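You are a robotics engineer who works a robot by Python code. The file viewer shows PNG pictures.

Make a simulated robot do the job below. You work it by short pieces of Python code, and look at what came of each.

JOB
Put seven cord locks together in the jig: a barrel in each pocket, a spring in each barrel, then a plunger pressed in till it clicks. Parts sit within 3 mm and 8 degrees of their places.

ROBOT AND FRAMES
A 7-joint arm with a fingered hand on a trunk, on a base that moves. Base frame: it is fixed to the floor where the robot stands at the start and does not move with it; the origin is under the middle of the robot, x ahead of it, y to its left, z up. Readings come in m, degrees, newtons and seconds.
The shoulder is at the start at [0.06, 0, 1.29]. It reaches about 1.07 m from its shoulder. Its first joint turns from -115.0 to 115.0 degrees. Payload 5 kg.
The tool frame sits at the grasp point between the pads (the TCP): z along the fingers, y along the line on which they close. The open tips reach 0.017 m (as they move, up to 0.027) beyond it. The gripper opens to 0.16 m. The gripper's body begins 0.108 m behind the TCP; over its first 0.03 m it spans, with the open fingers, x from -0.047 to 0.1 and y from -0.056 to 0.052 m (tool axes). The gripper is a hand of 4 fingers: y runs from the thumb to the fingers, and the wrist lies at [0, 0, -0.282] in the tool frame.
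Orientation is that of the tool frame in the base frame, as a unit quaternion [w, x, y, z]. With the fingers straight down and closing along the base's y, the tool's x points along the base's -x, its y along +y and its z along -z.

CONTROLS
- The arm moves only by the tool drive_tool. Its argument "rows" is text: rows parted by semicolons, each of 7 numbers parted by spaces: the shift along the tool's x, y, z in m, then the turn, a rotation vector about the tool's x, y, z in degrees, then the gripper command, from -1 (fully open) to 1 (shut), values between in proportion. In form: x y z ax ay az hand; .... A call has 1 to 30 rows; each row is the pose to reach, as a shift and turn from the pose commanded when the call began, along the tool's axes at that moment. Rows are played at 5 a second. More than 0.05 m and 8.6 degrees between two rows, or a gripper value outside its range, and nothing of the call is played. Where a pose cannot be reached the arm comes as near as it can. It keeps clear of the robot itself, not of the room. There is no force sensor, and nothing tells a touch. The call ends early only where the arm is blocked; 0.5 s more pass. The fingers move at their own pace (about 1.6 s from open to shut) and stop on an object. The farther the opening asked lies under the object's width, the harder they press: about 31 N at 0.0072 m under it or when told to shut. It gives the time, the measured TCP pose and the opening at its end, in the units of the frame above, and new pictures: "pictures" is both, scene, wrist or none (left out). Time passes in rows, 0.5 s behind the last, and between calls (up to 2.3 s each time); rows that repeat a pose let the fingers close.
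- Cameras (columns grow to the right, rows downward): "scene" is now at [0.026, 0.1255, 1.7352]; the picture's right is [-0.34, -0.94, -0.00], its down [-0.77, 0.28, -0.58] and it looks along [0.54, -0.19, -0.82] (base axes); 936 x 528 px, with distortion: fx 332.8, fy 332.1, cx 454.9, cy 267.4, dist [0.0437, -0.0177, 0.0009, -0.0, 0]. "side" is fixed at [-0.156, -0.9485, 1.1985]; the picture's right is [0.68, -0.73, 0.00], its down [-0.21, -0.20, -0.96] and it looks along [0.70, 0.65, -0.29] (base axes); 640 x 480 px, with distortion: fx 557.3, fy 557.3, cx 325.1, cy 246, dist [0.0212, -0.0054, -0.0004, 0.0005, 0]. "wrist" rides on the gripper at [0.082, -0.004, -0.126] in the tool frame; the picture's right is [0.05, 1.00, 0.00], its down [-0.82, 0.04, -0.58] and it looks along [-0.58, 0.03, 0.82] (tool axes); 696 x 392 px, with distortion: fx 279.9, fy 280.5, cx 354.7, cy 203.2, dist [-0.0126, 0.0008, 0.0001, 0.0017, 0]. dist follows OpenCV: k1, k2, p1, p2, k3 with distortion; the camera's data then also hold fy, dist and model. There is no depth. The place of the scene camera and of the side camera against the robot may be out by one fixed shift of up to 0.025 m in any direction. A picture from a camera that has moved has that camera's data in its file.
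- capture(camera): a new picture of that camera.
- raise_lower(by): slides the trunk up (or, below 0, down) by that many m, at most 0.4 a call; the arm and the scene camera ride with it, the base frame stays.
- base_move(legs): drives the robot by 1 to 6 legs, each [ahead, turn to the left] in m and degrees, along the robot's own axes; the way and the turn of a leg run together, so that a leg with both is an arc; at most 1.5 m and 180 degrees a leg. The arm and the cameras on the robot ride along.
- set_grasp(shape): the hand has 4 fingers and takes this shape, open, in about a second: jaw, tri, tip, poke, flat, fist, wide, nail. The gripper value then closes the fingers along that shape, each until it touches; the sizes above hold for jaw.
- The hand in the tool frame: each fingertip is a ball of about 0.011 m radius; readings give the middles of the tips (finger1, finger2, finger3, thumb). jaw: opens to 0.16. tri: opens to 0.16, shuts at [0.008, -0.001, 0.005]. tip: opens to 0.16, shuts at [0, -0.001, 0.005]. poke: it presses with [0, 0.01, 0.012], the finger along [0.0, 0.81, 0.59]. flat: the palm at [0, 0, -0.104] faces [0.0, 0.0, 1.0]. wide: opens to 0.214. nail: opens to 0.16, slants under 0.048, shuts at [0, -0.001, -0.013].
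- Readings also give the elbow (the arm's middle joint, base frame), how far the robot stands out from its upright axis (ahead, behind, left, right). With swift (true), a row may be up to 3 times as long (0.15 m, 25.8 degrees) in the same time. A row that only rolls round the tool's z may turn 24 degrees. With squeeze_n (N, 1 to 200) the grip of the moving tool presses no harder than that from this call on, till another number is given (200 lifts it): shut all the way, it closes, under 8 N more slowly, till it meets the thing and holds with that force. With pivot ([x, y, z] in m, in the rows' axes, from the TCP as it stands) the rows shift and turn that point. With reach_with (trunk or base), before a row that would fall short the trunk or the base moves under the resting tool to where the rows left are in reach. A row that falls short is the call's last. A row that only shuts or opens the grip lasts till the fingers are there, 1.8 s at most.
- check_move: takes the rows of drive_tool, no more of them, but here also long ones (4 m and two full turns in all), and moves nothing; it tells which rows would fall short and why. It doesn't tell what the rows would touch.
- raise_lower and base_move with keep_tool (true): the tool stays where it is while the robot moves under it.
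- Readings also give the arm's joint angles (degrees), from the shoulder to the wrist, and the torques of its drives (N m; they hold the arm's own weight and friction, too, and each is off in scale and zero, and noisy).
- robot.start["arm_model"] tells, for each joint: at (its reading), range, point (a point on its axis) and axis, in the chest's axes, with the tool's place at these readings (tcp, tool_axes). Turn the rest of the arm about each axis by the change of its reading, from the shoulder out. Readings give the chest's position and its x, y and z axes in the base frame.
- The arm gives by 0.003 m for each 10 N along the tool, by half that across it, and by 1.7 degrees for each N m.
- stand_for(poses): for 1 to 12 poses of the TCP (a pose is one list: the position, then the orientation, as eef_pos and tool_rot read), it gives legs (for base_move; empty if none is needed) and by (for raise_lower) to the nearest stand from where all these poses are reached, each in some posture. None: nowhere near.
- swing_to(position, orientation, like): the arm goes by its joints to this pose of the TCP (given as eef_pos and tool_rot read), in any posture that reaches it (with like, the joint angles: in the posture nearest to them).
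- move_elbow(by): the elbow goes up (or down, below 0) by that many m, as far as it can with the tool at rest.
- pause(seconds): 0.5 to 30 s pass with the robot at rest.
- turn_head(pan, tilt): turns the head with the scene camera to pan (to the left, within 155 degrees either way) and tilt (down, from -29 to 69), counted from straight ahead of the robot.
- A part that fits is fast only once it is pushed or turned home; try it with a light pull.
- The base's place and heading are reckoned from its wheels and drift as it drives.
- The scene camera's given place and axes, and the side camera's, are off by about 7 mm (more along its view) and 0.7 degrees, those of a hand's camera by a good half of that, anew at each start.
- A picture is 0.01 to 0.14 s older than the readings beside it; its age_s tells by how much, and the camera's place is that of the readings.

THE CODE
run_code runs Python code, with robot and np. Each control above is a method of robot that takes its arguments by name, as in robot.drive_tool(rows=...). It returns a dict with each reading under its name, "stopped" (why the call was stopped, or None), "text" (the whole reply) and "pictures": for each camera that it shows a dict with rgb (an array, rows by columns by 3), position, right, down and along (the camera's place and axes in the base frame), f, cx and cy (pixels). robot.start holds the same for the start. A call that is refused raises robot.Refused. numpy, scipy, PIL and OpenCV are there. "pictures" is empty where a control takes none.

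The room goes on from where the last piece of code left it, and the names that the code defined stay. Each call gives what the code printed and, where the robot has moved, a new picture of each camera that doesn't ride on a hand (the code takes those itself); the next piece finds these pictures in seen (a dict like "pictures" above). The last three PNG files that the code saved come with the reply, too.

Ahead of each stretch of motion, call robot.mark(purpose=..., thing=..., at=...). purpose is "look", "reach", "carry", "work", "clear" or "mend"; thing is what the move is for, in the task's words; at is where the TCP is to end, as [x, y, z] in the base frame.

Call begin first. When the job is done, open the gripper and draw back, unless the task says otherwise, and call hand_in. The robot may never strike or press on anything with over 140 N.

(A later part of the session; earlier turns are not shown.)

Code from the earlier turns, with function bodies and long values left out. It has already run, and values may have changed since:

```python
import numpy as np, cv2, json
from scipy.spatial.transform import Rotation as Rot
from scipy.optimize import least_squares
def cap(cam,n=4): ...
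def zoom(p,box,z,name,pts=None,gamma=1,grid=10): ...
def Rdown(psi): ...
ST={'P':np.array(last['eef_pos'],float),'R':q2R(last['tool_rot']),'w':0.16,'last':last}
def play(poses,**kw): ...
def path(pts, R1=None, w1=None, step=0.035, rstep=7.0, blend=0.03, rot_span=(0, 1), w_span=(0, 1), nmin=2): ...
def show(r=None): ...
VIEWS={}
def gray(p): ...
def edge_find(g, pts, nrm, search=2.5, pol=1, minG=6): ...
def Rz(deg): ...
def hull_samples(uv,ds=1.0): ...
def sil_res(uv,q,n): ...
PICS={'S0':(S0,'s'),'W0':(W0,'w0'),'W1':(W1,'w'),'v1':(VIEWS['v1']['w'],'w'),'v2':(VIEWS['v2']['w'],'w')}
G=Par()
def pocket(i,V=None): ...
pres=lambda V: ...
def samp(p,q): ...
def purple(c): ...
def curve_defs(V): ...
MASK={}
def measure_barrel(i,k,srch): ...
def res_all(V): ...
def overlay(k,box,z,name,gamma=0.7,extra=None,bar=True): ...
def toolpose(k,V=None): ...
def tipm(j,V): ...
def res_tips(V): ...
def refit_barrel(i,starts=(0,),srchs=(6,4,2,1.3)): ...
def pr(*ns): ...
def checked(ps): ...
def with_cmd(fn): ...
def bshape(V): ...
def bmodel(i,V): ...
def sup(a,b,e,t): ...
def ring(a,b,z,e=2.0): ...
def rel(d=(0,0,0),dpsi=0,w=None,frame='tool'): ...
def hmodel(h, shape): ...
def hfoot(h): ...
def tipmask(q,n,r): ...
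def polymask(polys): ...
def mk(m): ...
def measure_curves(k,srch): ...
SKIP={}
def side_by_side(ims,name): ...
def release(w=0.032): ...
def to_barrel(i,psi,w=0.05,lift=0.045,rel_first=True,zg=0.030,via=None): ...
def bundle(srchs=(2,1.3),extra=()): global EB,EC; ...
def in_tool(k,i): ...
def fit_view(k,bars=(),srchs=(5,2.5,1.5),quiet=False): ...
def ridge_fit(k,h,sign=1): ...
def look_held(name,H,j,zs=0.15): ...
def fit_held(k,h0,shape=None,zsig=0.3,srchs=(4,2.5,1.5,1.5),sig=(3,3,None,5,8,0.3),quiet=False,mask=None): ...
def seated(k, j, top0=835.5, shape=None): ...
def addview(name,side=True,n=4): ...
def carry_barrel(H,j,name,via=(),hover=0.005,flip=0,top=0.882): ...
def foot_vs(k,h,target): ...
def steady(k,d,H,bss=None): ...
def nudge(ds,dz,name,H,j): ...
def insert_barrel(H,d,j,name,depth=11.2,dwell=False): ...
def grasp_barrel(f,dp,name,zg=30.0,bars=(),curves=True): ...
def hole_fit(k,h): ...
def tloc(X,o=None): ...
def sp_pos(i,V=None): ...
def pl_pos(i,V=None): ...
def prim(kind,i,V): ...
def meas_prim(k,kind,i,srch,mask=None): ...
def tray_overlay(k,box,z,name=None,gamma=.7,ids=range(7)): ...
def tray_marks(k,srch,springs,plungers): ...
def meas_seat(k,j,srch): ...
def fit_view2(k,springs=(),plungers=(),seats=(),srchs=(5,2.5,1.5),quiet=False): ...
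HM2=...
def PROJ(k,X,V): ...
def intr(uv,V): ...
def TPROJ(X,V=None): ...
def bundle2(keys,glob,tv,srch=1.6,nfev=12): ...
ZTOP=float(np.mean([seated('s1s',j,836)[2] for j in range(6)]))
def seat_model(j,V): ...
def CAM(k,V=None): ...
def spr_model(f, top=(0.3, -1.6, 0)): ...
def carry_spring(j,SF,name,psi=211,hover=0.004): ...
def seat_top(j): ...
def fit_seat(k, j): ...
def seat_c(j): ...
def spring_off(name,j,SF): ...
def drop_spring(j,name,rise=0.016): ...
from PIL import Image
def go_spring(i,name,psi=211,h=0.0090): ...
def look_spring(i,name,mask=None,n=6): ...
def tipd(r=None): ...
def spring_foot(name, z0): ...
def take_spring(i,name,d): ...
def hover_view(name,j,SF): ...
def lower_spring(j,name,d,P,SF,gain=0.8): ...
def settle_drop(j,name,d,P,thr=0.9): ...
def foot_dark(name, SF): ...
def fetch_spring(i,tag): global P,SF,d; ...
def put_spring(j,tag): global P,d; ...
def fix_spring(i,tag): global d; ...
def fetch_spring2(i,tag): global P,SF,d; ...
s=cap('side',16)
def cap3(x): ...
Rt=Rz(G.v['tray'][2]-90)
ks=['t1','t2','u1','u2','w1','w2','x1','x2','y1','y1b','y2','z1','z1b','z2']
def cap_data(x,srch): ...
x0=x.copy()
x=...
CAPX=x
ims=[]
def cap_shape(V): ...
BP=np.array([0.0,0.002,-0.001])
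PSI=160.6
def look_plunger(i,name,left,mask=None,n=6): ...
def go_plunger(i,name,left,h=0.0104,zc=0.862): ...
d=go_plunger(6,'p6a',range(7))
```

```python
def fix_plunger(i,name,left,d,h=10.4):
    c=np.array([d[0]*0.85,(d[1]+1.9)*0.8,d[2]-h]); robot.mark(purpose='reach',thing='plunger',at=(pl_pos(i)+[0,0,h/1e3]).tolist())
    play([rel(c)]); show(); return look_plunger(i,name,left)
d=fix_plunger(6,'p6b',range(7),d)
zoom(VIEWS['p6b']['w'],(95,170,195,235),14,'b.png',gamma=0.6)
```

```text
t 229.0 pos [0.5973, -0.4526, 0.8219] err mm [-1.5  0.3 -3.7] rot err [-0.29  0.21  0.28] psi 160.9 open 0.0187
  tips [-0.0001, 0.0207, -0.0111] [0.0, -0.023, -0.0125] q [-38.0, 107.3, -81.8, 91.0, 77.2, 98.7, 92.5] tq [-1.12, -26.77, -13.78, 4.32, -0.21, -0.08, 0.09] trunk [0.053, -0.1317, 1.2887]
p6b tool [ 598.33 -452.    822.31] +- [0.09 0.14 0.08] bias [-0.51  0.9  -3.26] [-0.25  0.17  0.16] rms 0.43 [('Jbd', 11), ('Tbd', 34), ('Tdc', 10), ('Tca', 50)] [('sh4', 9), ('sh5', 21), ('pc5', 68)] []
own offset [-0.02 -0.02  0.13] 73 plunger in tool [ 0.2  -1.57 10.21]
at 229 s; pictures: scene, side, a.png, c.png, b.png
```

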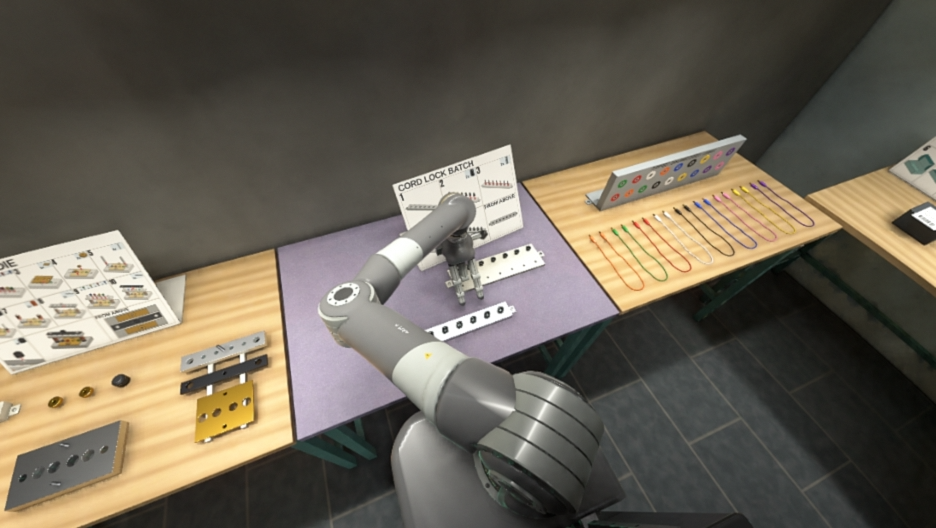

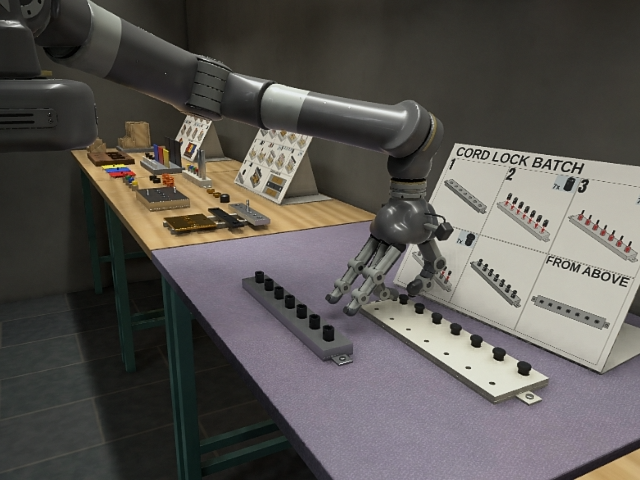

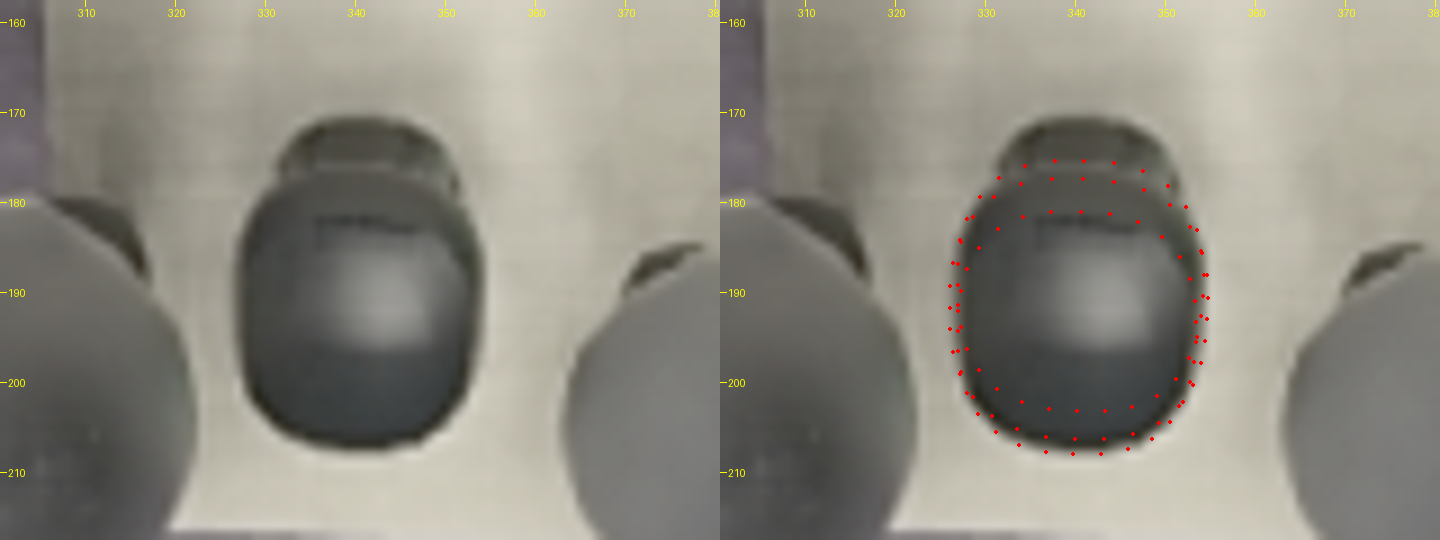

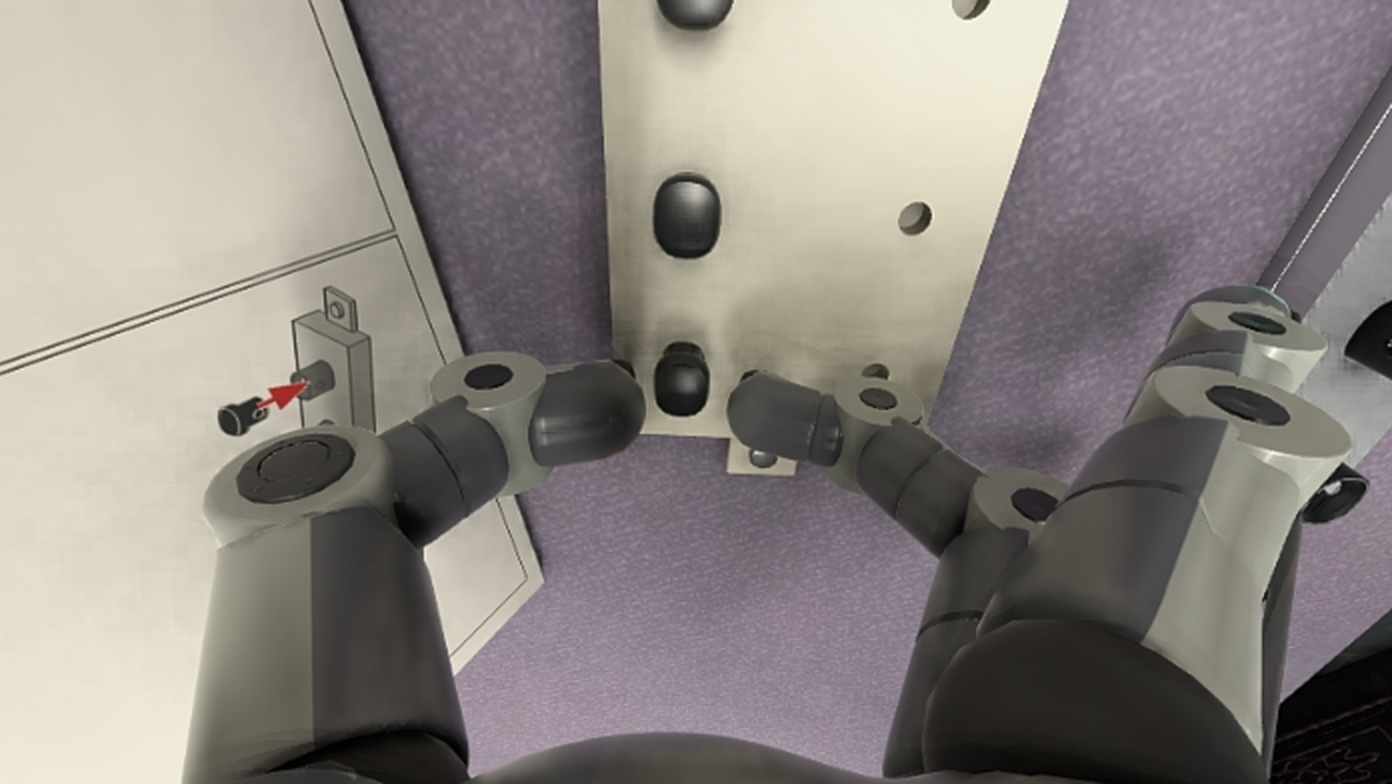

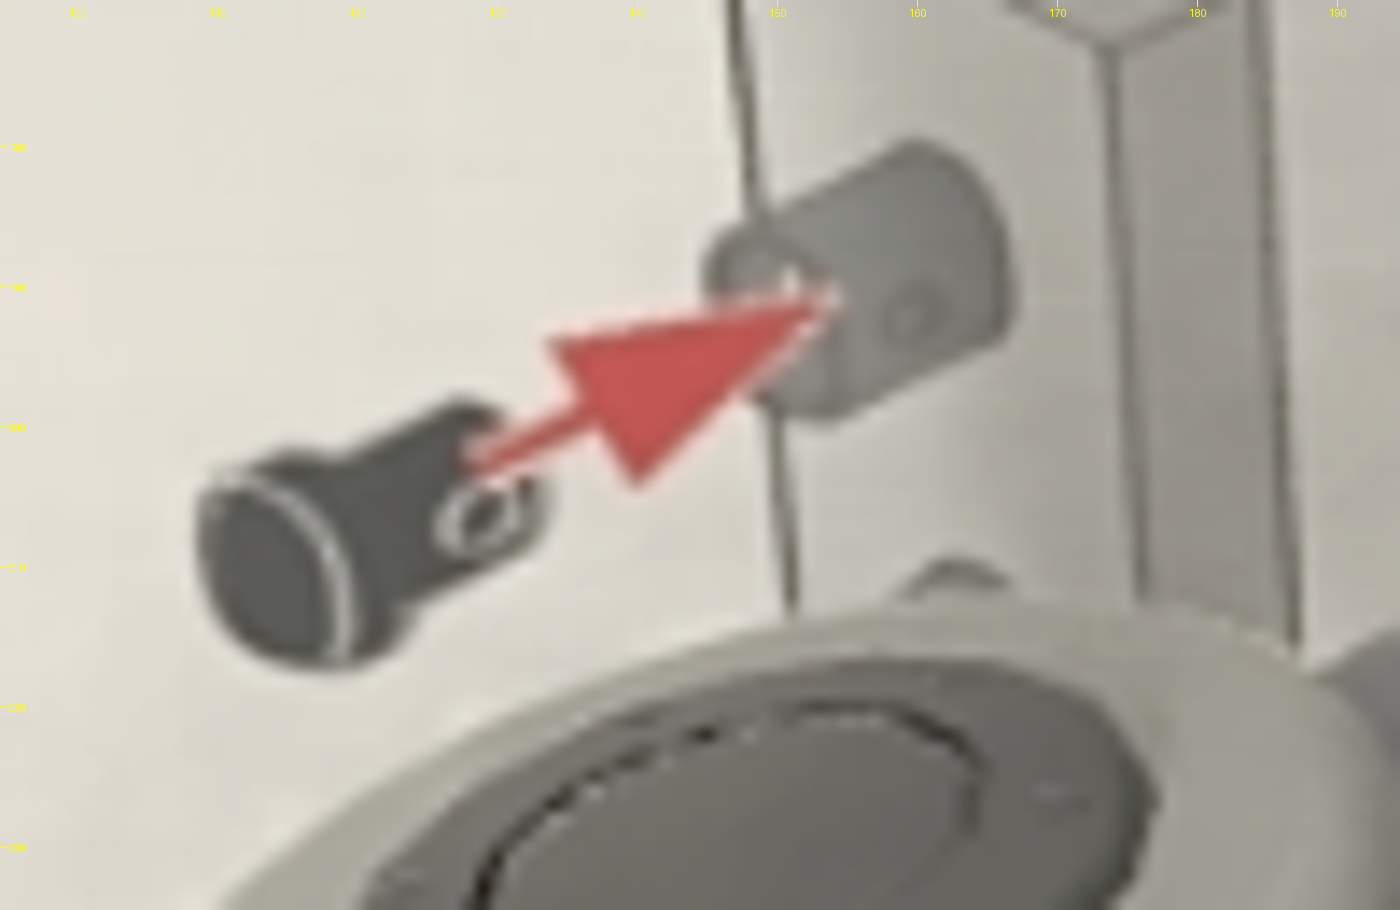

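```python
def take_plunger(name,lift=0.024,sq=6):
    robot.mark(purpose='reach',thing='plunger',at=ST['P'].tolist())
    play(release(0.0),squeeze_n=sq); print('tipdist %.1f'%tipd(),ST['last']['opening'],ST['last']['fingertips'])
    addview(name+'0',n=4)
    if not 28<tipd()<35: print('odd grip'); return False
    robot.mark(purpose='carry',thing='plunger',at=(ST['P']+[0,0,lift]).tolist())
    play(path([ST['P']+[0,0,lift]],step=0.007)); show(); print('tipdist %.1f'%tipd())
    v=addview(name,n=8); SKIP[name]=SKIP['s2']; MASK[name]=mk(HM2); return True
ok=take_plunger('p6c')
ks_=['p6c0']+(['p6c'] if ok else [])
side_by_side([zoom(VIEWS[k]['w'],(300,150,380,220),9,None,gamma=0.6) for k in ks_],'a.png')
k=ks_[-1]; c=PROJ(k+'s',toolpose(k)[0],G.v)[0]; zoom(VIEWS[k]['s'],(c[0]-40,c[1]-25,c[0]+40,c[1]+30),16,'b.png',gamma=0.6)
```

```text
tipdist 30.9 0.0066 [[0.0298, 0.1101, -0.0039], [-0.001, 0.0136, -0.0112], [-0.0301, 0.1102, -0.0028], [0.0004, -0.0173, -0.0131]]
t 231.9 pos [0.5986, -0.451, 0.8463] err mm [-0.2  1.9 -3.3] rot err [-0.29  0.21  0.28] psi 160.9 open 0.0066
  tips [-0.001, 0.0136, -0.0112] [0.0004, -0.0173, -0.0131] q [-38.5, 105.8, -83.1, 92.7, 74.8, 101.0, 91.0] tq [-1.0, -27.51, -14.14, 4.24, -0.24, -0.02, 0.1] trunk [0.0515, -0.1311, 1.29]
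tipdist 30.9
at 232 s; pictures: scene, side, a.png, b.png
```

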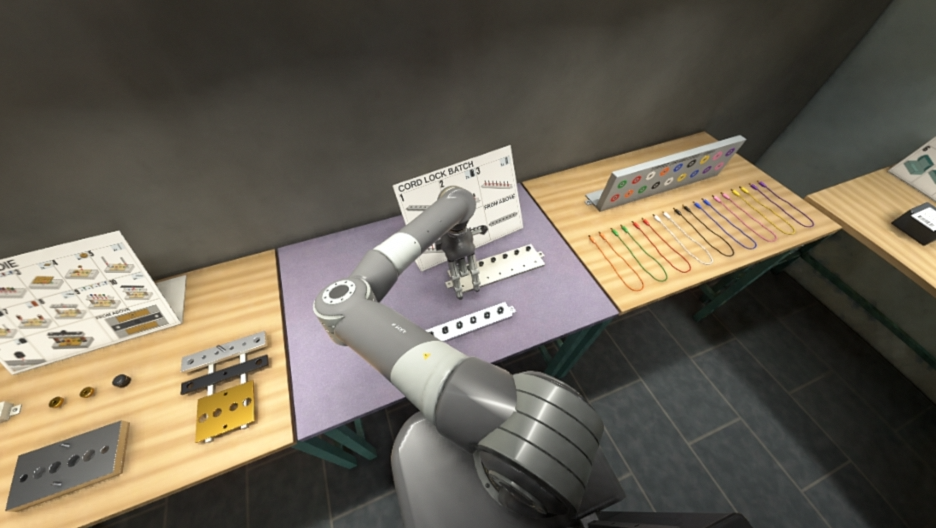

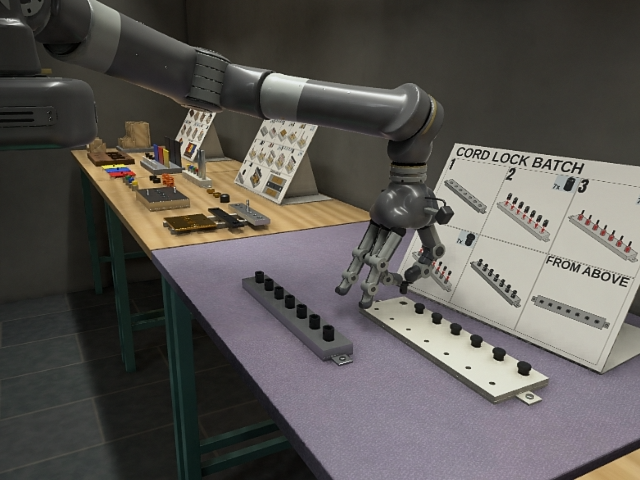

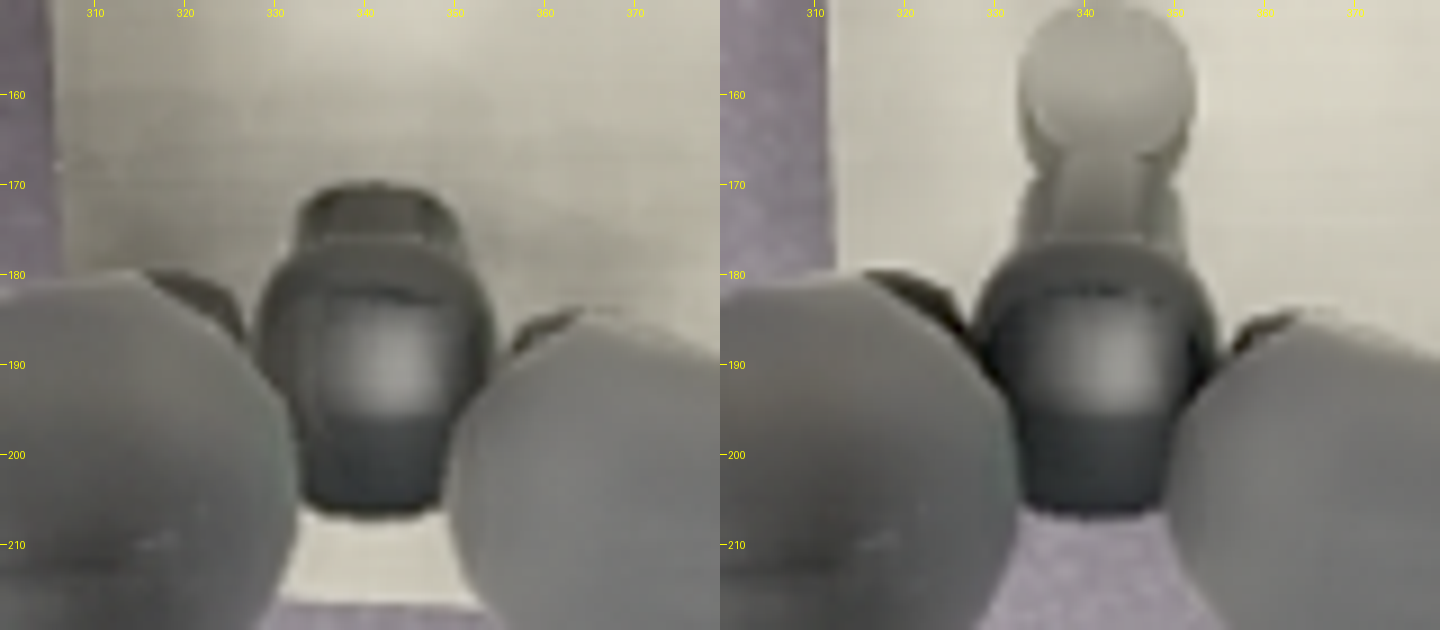

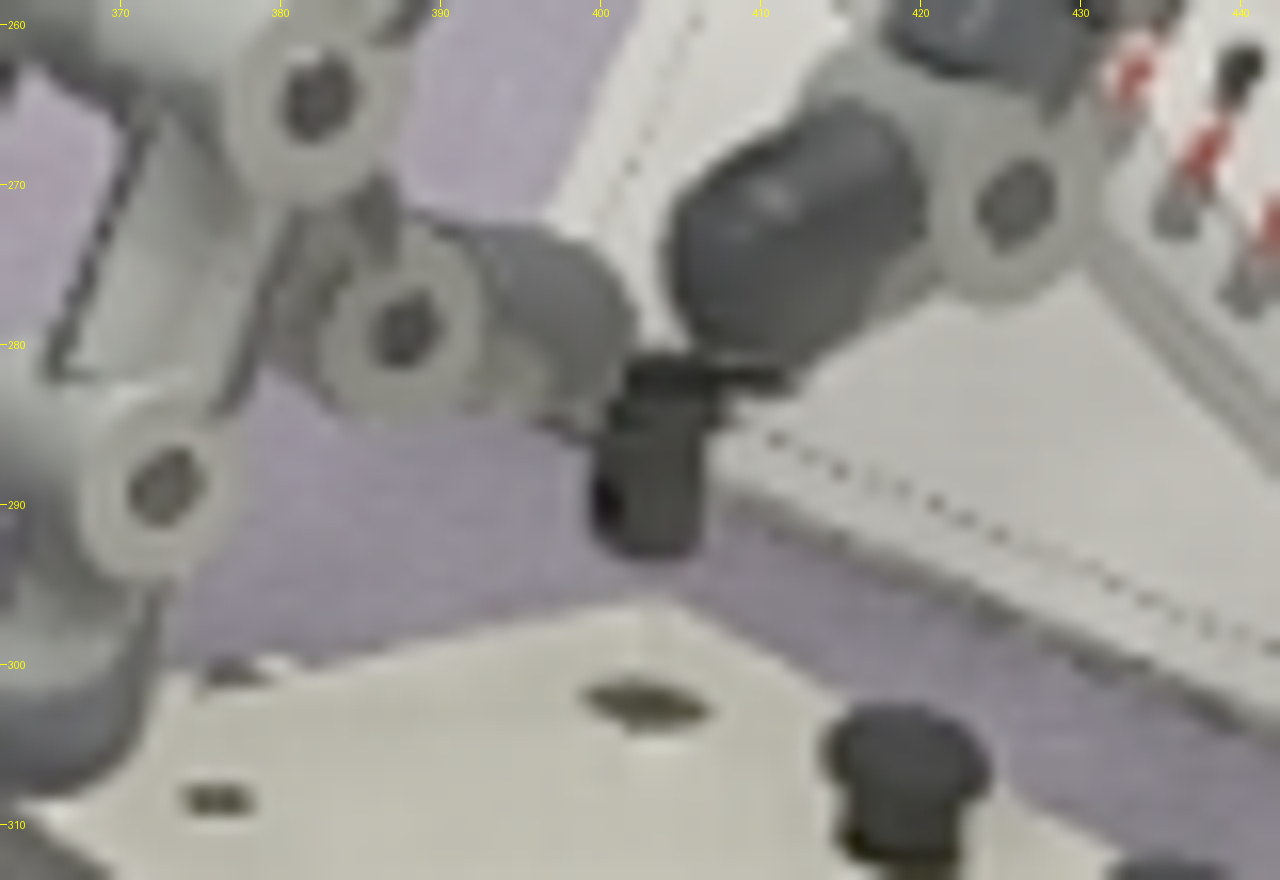

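```python
k='p6c'; P,R=fit_view2(k,plungers=range(6),springs=range(7))
CX0=CAPX.copy(); CX0[6]=0
CAPM=cap3(CX0)   # top at z=0, long axis x, z up
def stem_m(s):
    a,b_,L,c=s; e=2.55
    return np.r_[ring(a/1e3,b_/1e3,-0.006,e),ring(a/1e3,b_/1e3,-(L-1.3*c)/1e3,e),ring((a-c)/1e3,(b_-c)/1e3,-L/1e3,e)]
def held_p(h,M):
    # h: top centre x,y,z (tool, mm), tilt about x,y, yaw (deg)
    return (M*[1,-1,-1])@Rot.from_rotvec(h[3:6],degrees=True).as_matrix().T+h[:3]/1e3
print(np.ptp(CAPM,axis=0)*1e3)
h=np.array([0.2,-1.6,-3.2,0,0,0]); s=np.array([7.0,5.5,21.5,0.8])
def pl_meas(k,h,s,P,R,srch,side=True):
    p=PICS[k][0]; g=gray(p); D=[]
    pts,n=hull_samples(TPROJ(held_p(h,stem_m(s))),0.7); q,ok,_=edge_find(g,pts,n,srch,0,3); ok&=q[:,1]<177; D.append(('ws',q[ok],n[ok]))
    pts,n=hull_samples(TPROJ(held_p(h,CAPM)),0.7); q,ok,_=edge_find(g,pts,n,srch,1,4); ok&=((q[:,1]<186)&(abs(n[:,0])>0.55))|((n[:,1]>0.85)&(abs(q[:,0]-341)<6.5)); D.append(('wc',q[ok],n[ok]))
    if side:
        ps=PICS[k+'s'][0]; pts,n=hull_samples(PROJ(k+'s',held_p(h,stem_m(s))@R.T+P,G.v),0.4); q,ok,_=edge_find(gray(ps),pts,n,srch,1,4)
        ok&=q[:,1]>PROJ(k+'s',P+[0,0,-0.0095],G.v)[0,1]; D.append(('ss',q[ok],n[ok]))
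    return D
def pl_res(k,h,s,P,R,D):
    r=[]
    for t,q,n in D:
        if len(q)==0: continue
        if t=='ws': r.append((sil_res(TPROJ(held_p(h,stem_m(s))),q,n)-0.2)/.5)
        if t=='wc': r.append((sil_res(TPROJ(held_p(h,CAPM)),q,n)-0.2)/.4)
        if t=='ss': r.append((sil_res(PROJ(k+'s',held_p(h,stem_m(s))@R.T+P,G.v),q,n)-0.17)/.4)
    return np.concatenate(r)
h0=h.copy(); s0=s.copy()
for srch in(2.5,1.5,1.2):
    D=pl_meas(k,h,s,P,R,srch)
    o=least_squares(lambda x:np.r_[pl_res(k,x[:6],x[6:],P,R,D),(x[:6]-h0)/[.7,.7,.25,3,3,3],(x[6:]-s0)/[.4,.4,3,.5]],np.r_[h,s],loss='soft_l1'); h,s=o.x[:6],o.x[6:]
print(h.round(2),s.round(2),[(t,len(q)) for t,q,n in D],np.sqrt(np.mean(o.fun**2)))
def pfoot(h,s): return held_p(h,np.array([[0,0,-s[2]/1e3]]))[0]
print('foot',pfoot(h,s)*1e3)
c=PROJ(k+'s',P,G.v)[0]
side_by_side([zoom(VIEWS[k]['w'],(316,155,366,212),12,None,gamma=0.6,pts=TPROJ(held_p(h,np.r_[CAPM[::3],stem_m(s)[96::3]]))),zoom(VIEWS[k]['s'],(c[0]-12,c[1]-9,c[0]+12,c[1]+15),28,None,gamma=0.6,pts=PROJ(k+'s',held_p(h,np.r_[CAPM[::3],stem_m(s)[96::3]])@R.T+P,G.v))],'a.png')
```

```text
p6c tool [ 598.68 -450.78  847.59] +- [0.11 0.17 0.11] bias [-0.16  2.11 -1.97] [-0.24  0.13  0.12] rms 0.37 [('Jbd', 34), ('Tbd', 36), ('Tca', 45)] [('sh4', 6), ('sh5', 19), ('sh6', 16), ('pc5', 61)] []
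[18.5327 15.5888  5.3057]
[ 0.49 -1.25 -3.28  0.58  0.26  1.5 ] [ 7.39  5.54 19.93  0.  ] [('ws', 39), ('wc', 49), ('ss', 42)] 0.6604343275997867
foot [ 0.5852 -1.4485 16.6502]
at 232 s; pictures: a.png
```

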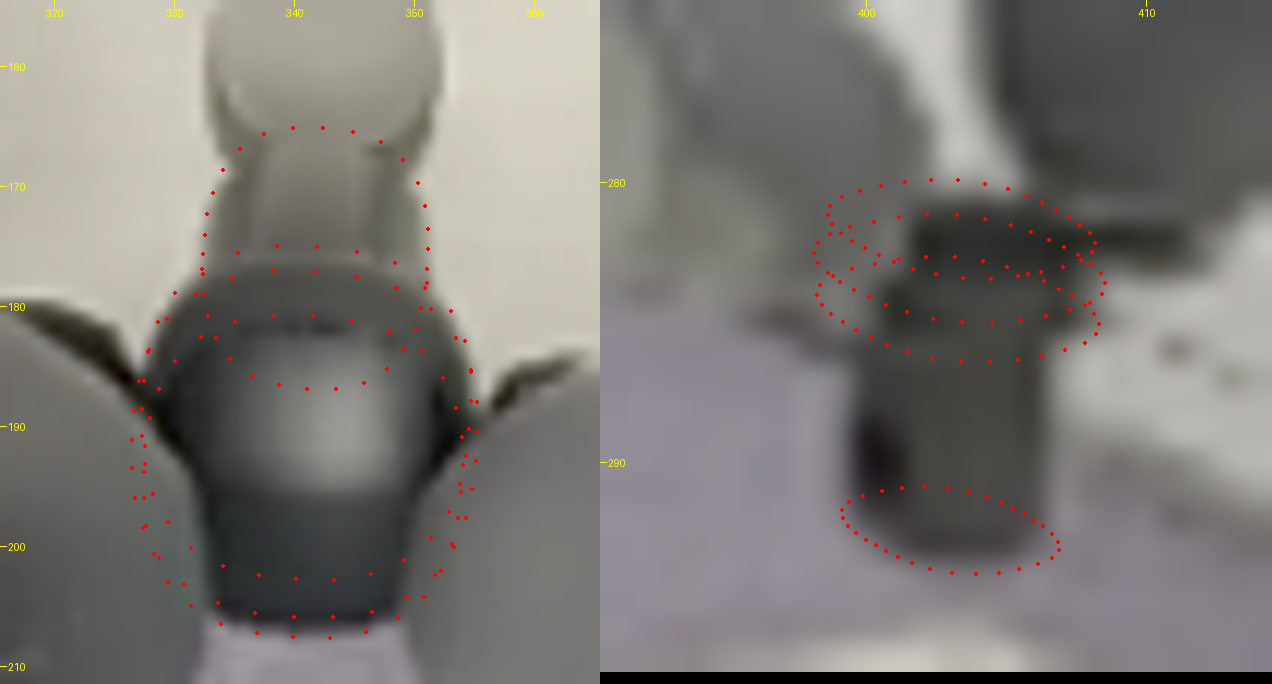

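```python
STEM=np.array([7.0,5.5,19.6,0.4]); BB=np.array([-0.0006,0.001,-0.002])
def carry_plunger(j,PF,name,hover=0.0035):
    R1=Rdown(PSI); top=np.r_[pocket(j)[:2],ZTOP/1e3]; T=top-R1@PF+[0,0,hover]
    robot.mark(purpose='carry',thing='plunger',at=T.tolist())
    zc=T[2]+0.018
    ps=with_cmd([lambda:path([np.r_[ST['P'][:2],zc],np.r_[T[:2],zc],T-BB+[0,0,0.007]],R1,step=0.03,rstep=8,blend=0.02),lambda:path([T-BB],step=0.0055)])
    ps+=[ps[-1]]; print('rows',len(ps)); play(checked(ps)); show(); print('tipdist %.1f'%tipd())
    v=addview(name,n=8); SKIP[name]=SKIP['s2']; MASK[name]=mk(HM2); return v
def pl_view(name,j,h,done=(),gamma=0.5):
    P,R=fit_view2(name,seats=[i for i in range(7) if i!=j and i not in done]); v=VIEWS[name]
    PF=pfoot(h,STEM); d=R.T@(P+R@PF-seat_c(j))*1e3; print('FOOT-RIM',d.round(2),'cap top over rim %.2f'%(P[2]*1e3-h[2]-ZTOP))
    c=PROJ(name+'s',seat_c(j),G.v)[0]; M=held_p(h,np.r_[CAPM[::3],stem_m(STEM)[96::3]]); box=(314,140,370,212); sb=(c[0]-13,c[1]-19,c[0]+13,c[1]+14)
    side_by_side([zoom(v['w'],box,11,None,gamma=gamma),zoom(v['w'],box,11,None,gamma=gamma,pts=np.r_[TPROJ(M),PROJ(name,seat_model(j,G.v)[::3],G.v)])],'a.png')
    side_by_side([zoom(v['s'],sb,24,None,gamma=gamma),zoom(v['s'],sb,24,None,gamma=gamma,pts=PROJ(name+'s',np.r_[M@R.T+P,seat_model(j,G.v)[::3]],G.v))],'b.png')
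    return d,P
h=np.array([0.4,-1.3,-3.25,0.4,0.2,0.5]); PF=pfoot(h,STEM)
carry_plunger(6,PF,'p6d'); d,P=pl_view('p6d',6,h)
Image.fromarray(np.uint8(VIEWS['p6d']['w']['rgb'])).resize((1392,784),Image.LANCZOS).save('c.png')
```

```text
rows 17
t 235.5 pos [0.4865, -0.2007, 0.8548] err mm [-2.1  1.5 -3.1] rot err [-0.2   0.28  0.28] psi 160.9 open 0.0066
  tips [-0.001, 0.0136, -0.0112] [0.0004, -0.0173, -0.0131] q [-80.6, 100.5, -70.6, 128.0, 80.2, 97.9, 97.7] tq [-1.0, -19.17, -12.25, 5.08, -0.14, -0.13, -0.07] trunk [0.0521, -0.131, 1.29]
tipdist 30.9
p6d tool [ 487.5  -202.    855.71] +- [0.22 0.22 0.18] bias [-1.06  0.23 -2.15] [-0.21  0.28  0.08] rms 0.56 [('Jbd', 34), ('Jca', 35)] [] [(5, 49)]
FOOT-RIM [ 0.98  0.24 -3.35] cap top over rim 22.95
at 236 s; pictures: scene, side, a.png, b.png, c.png
```

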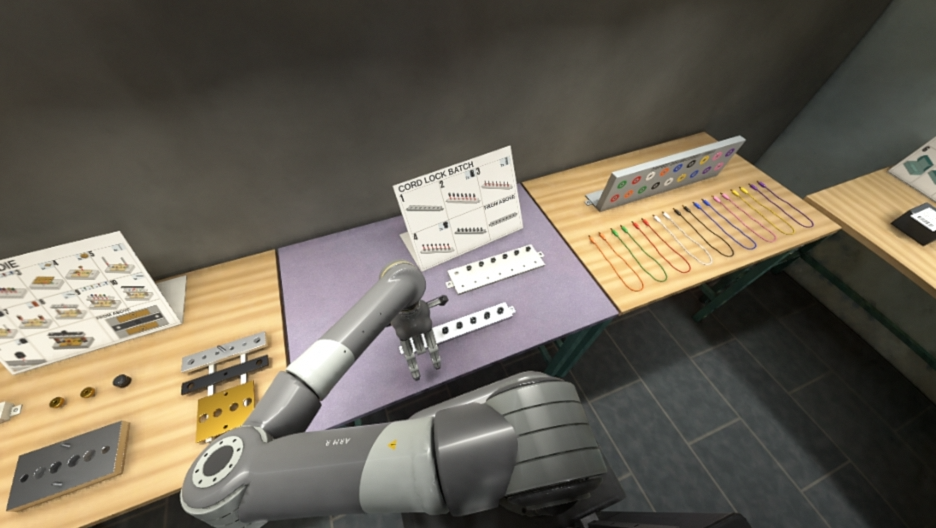

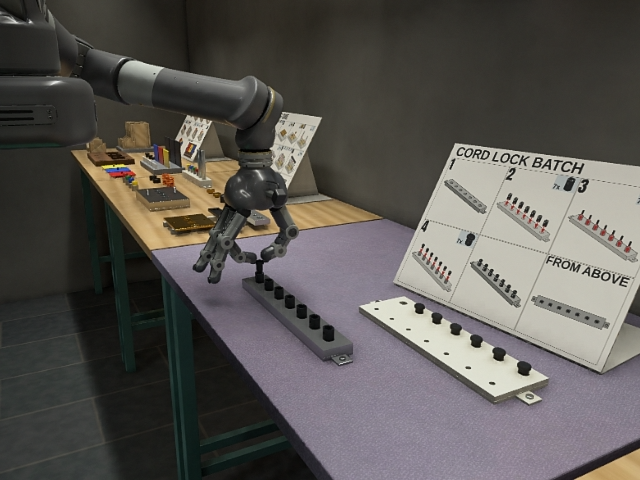

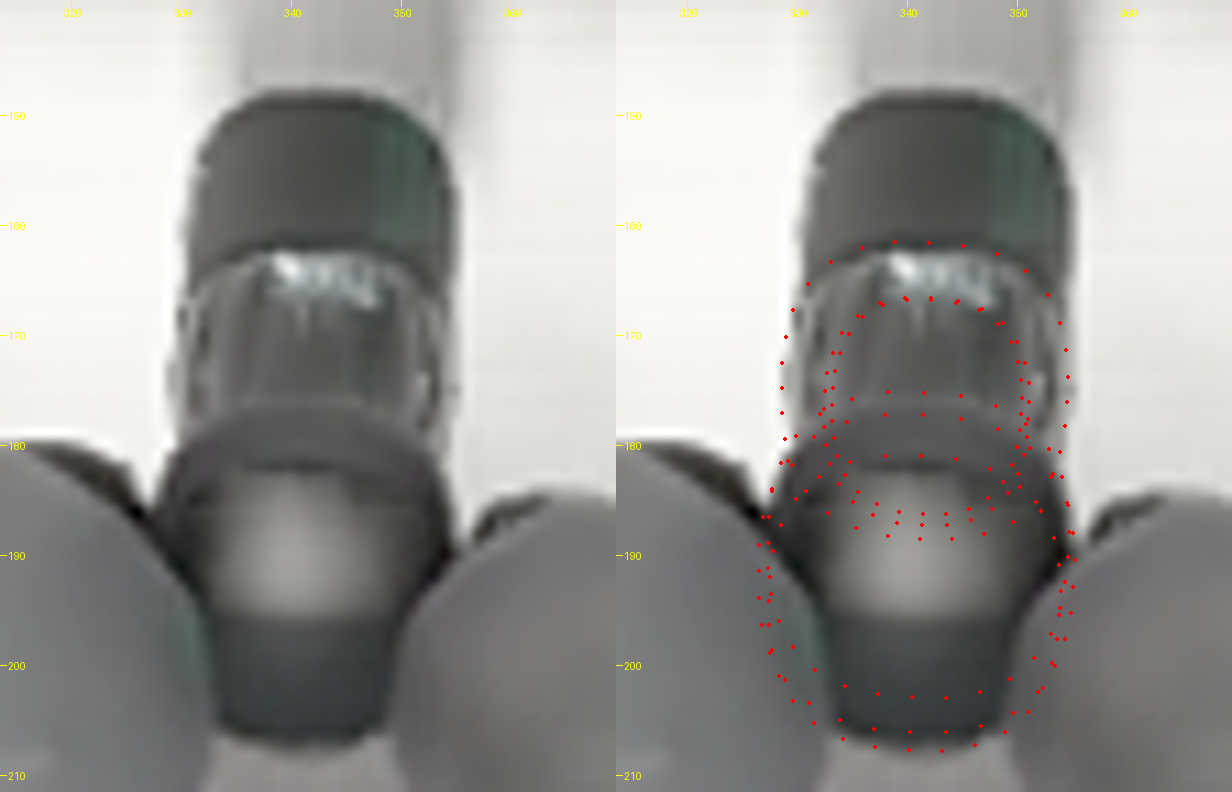

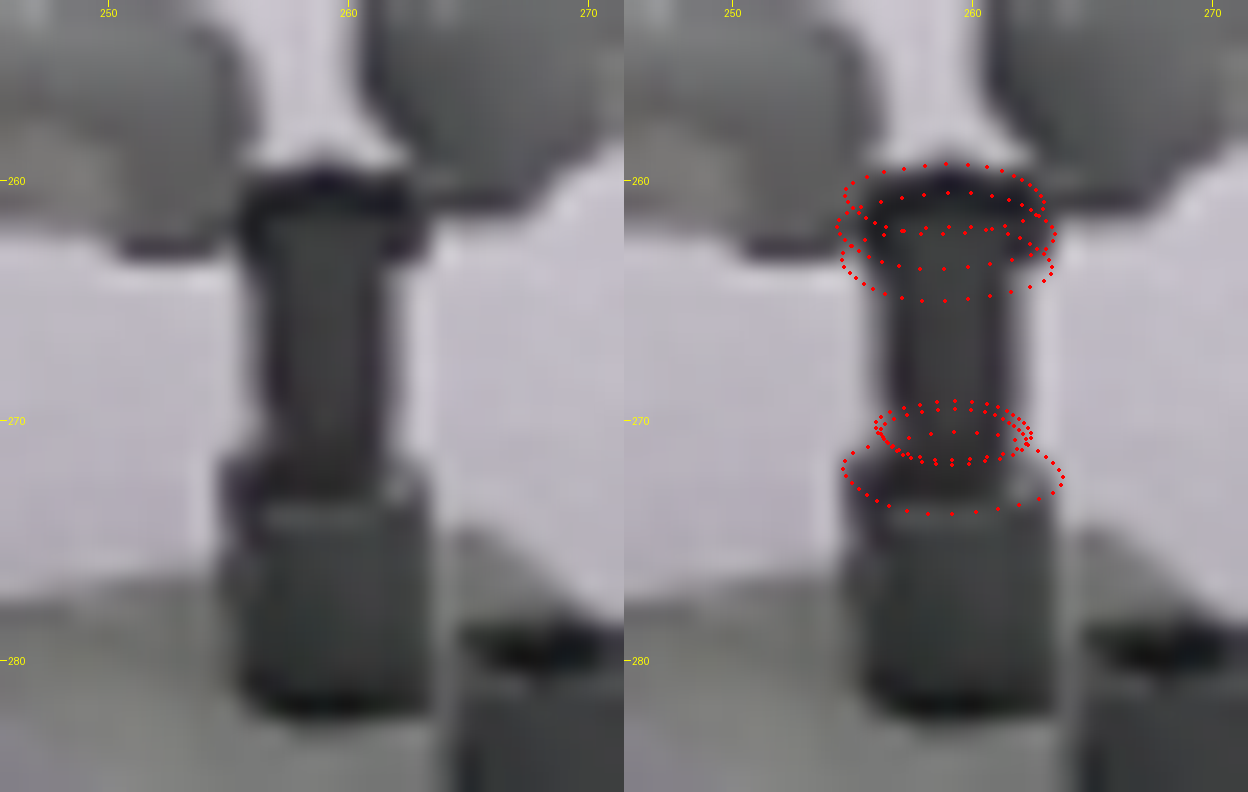

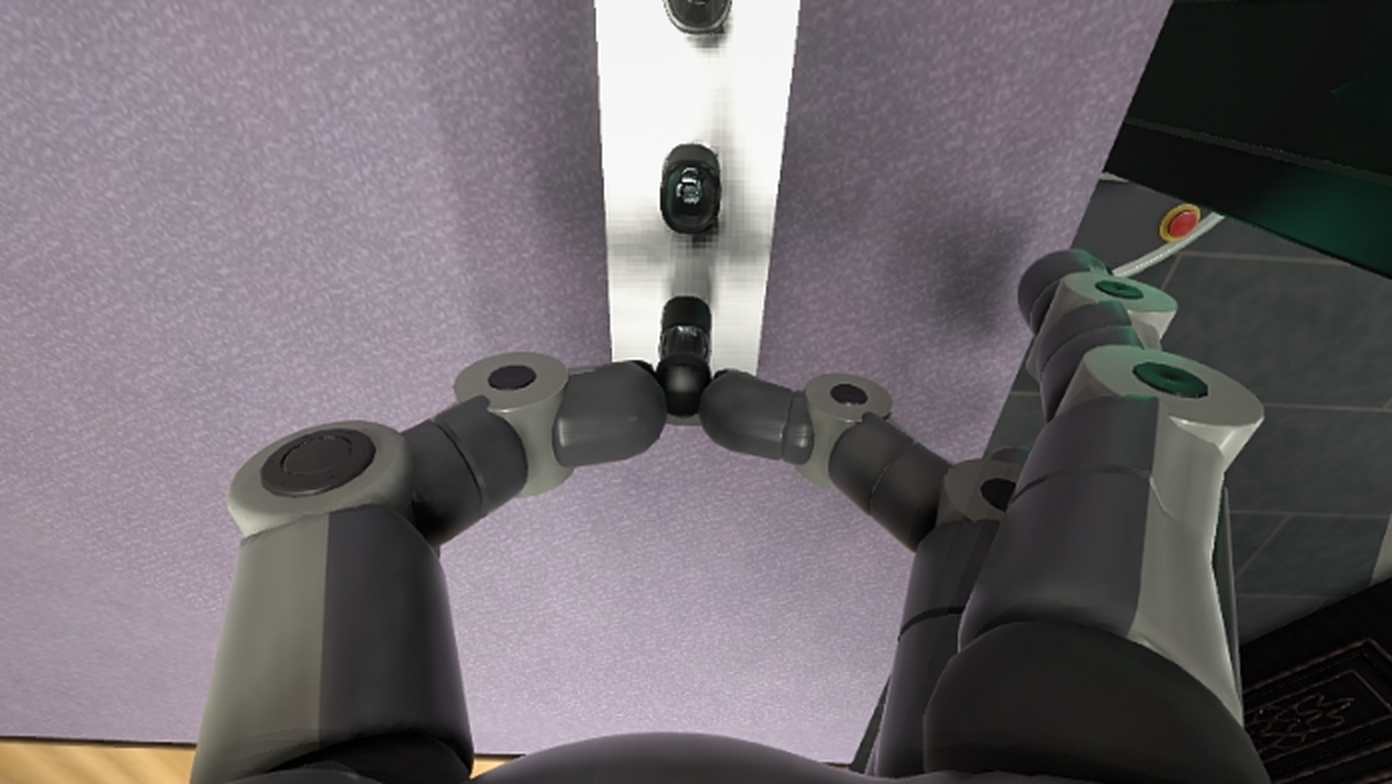

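```python
def feed_plunger(j,name,d,P,h,depth=6.0,gain=0.7,done=()):
    dz=depth-d[2]; c=(-d[0]*gain,-d[1]*gain)
    robot.mark(purpose='carry',thing='plunger',at=(P+ST['R']@np.array([-d[0],-d[1],dz])/1e3).tolist())
    play([rel((*c,1.2)),rel((*c,3.0)),rel((*c,5.0)),rel((*c,(5+dz)/2)),rel((*c,dz))]); show(); print('tipdist %.1f'%tipd())
    v=addview(name,n=8); SKIP[name]=SKIP['s2']; MASK[name]=mk(HM2)
    return pl_view(name,j,h,done)
d,P=feed_plunger(6,'p6e',d,P,h)
```

```text
t 236.8 pos [0.4878, -0.2, 0.8474] err mm [-1.1  1.6 -1.1] rot err [-0.2   0.28  0.28] psi 160.9 open 0.0066
  tips [-0.001, 0.0136, -0.0112] [0.0004, -0.0173, -0.0131] q [-80.9, 101.3, -69.7, 127.5, 81.6, 97.4, 98.3] tq [-1.3, -18.36, -11.84, 4.94, -0.15, -0.08, 0.02] trunk [0.0521, -0.131, 1.29]
tipdist 30.9
p6e tool [ 487.57 -200.59  847.13] +- [0.2  0.2  0.16] bias [-1.37  1.04 -1.38] [-0.14  0.32  0.08] rms 0.49 [('Jbd', 35), ('Jca', 35)] [] [(5, 53)]
FOOT-RIM [-0.42  0.62  5.23] cap top over rim 14.37
at 237 s; pictures: scene, side, a.png, b.png
```

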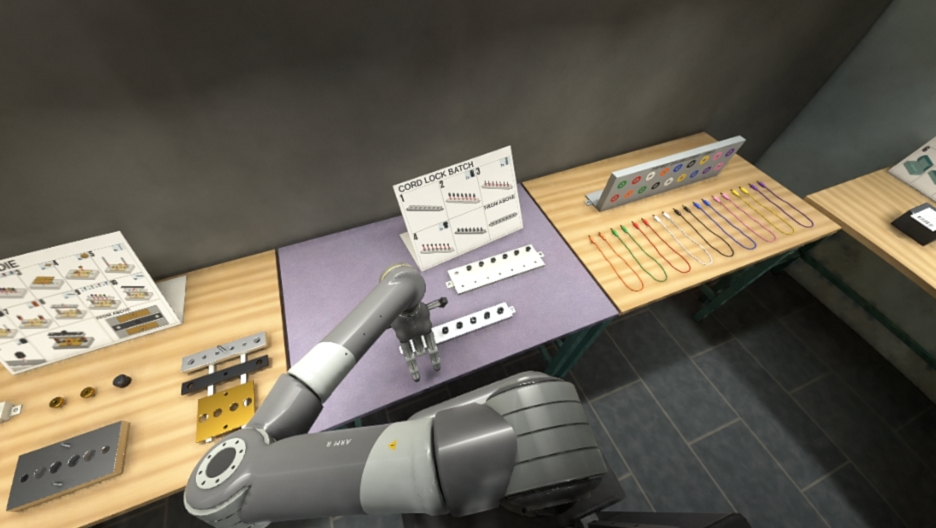

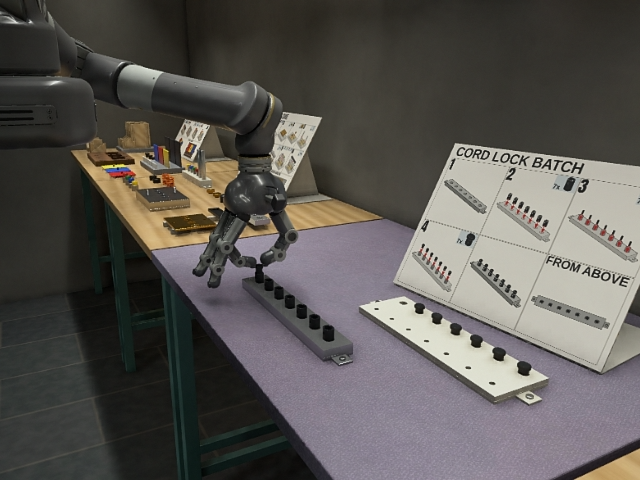

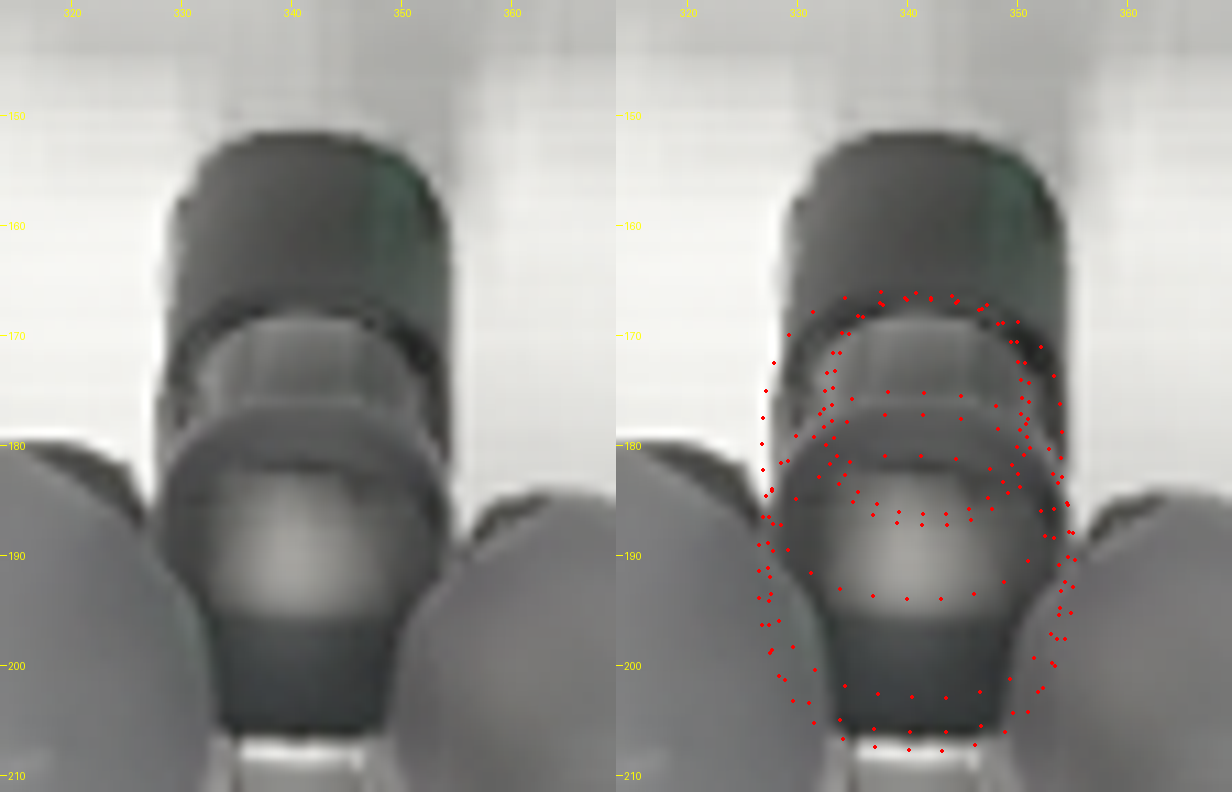

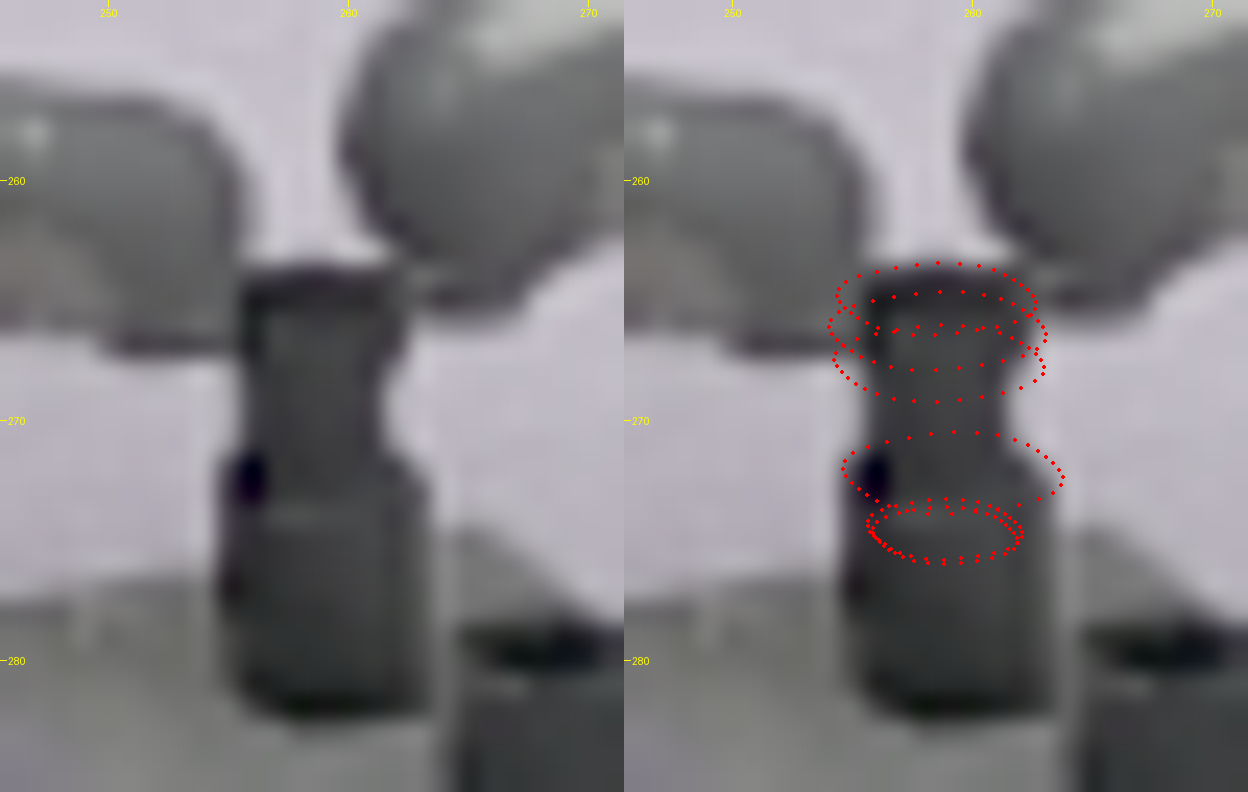

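```python
def press_step(j,name,h,dz,c=(0,0),n=3,done=(),**kw):
    robot.mark(purpose='work',thing='plunger',at=(ST['P']+BB+[0,0,-dz/1e3]).tolist())
    play([rel((c[0]*min(1,2*(i+1)/n),c[1]*min(1,2*(i+1)/n),dz*(i+1)/n)) for i in range(n)],**kw); show(); print('tipdist %.1f'%tipd())
    v=addview(name,n=8); SKIP[name]=SKIP['s2']; MASK[name]=mk(HM2)
    return pl_view(name,j,h,done)
d,P=press_step(6,'p6f',h,6.5,c=(0.2,-0.4),squeeze_n=14)
```

```text
t 237.6 pos [0.488, -0.2025, 0.8443] err mm [-1.3 -0.5  2.3] rot err [-0.32  0.05  0.28] psi 160.9 open 0.0066
  tips [-0.0002, 0.0143, -0.012] [0.0004, -0.0173, -0.0131] q [-80.7, 101.5, -69.5, 127.1, 82.1, 97.2, 98.4] tq [-0.54, -16.82, -9.18, 3.31, -0.04, -0.11, 0.04] trunk [0.0513, -0.1302, 1.2916]
tipdist 31.6
p6f tool [ 488.48 -201.75  844.47] +- [0.2  0.2  0.16] bias [-0.77  0.2   2.45] [-0.21  0.04  0.06] rms 0.55 [('Jbd', 34), ('Jca', 35)] [] [(5, 55)]
FOOT-RIM [ 0.35 -0.68  7.89] cap top over rim 11.71
at 238 s; pictures: scene, side, a.png, b.png
```

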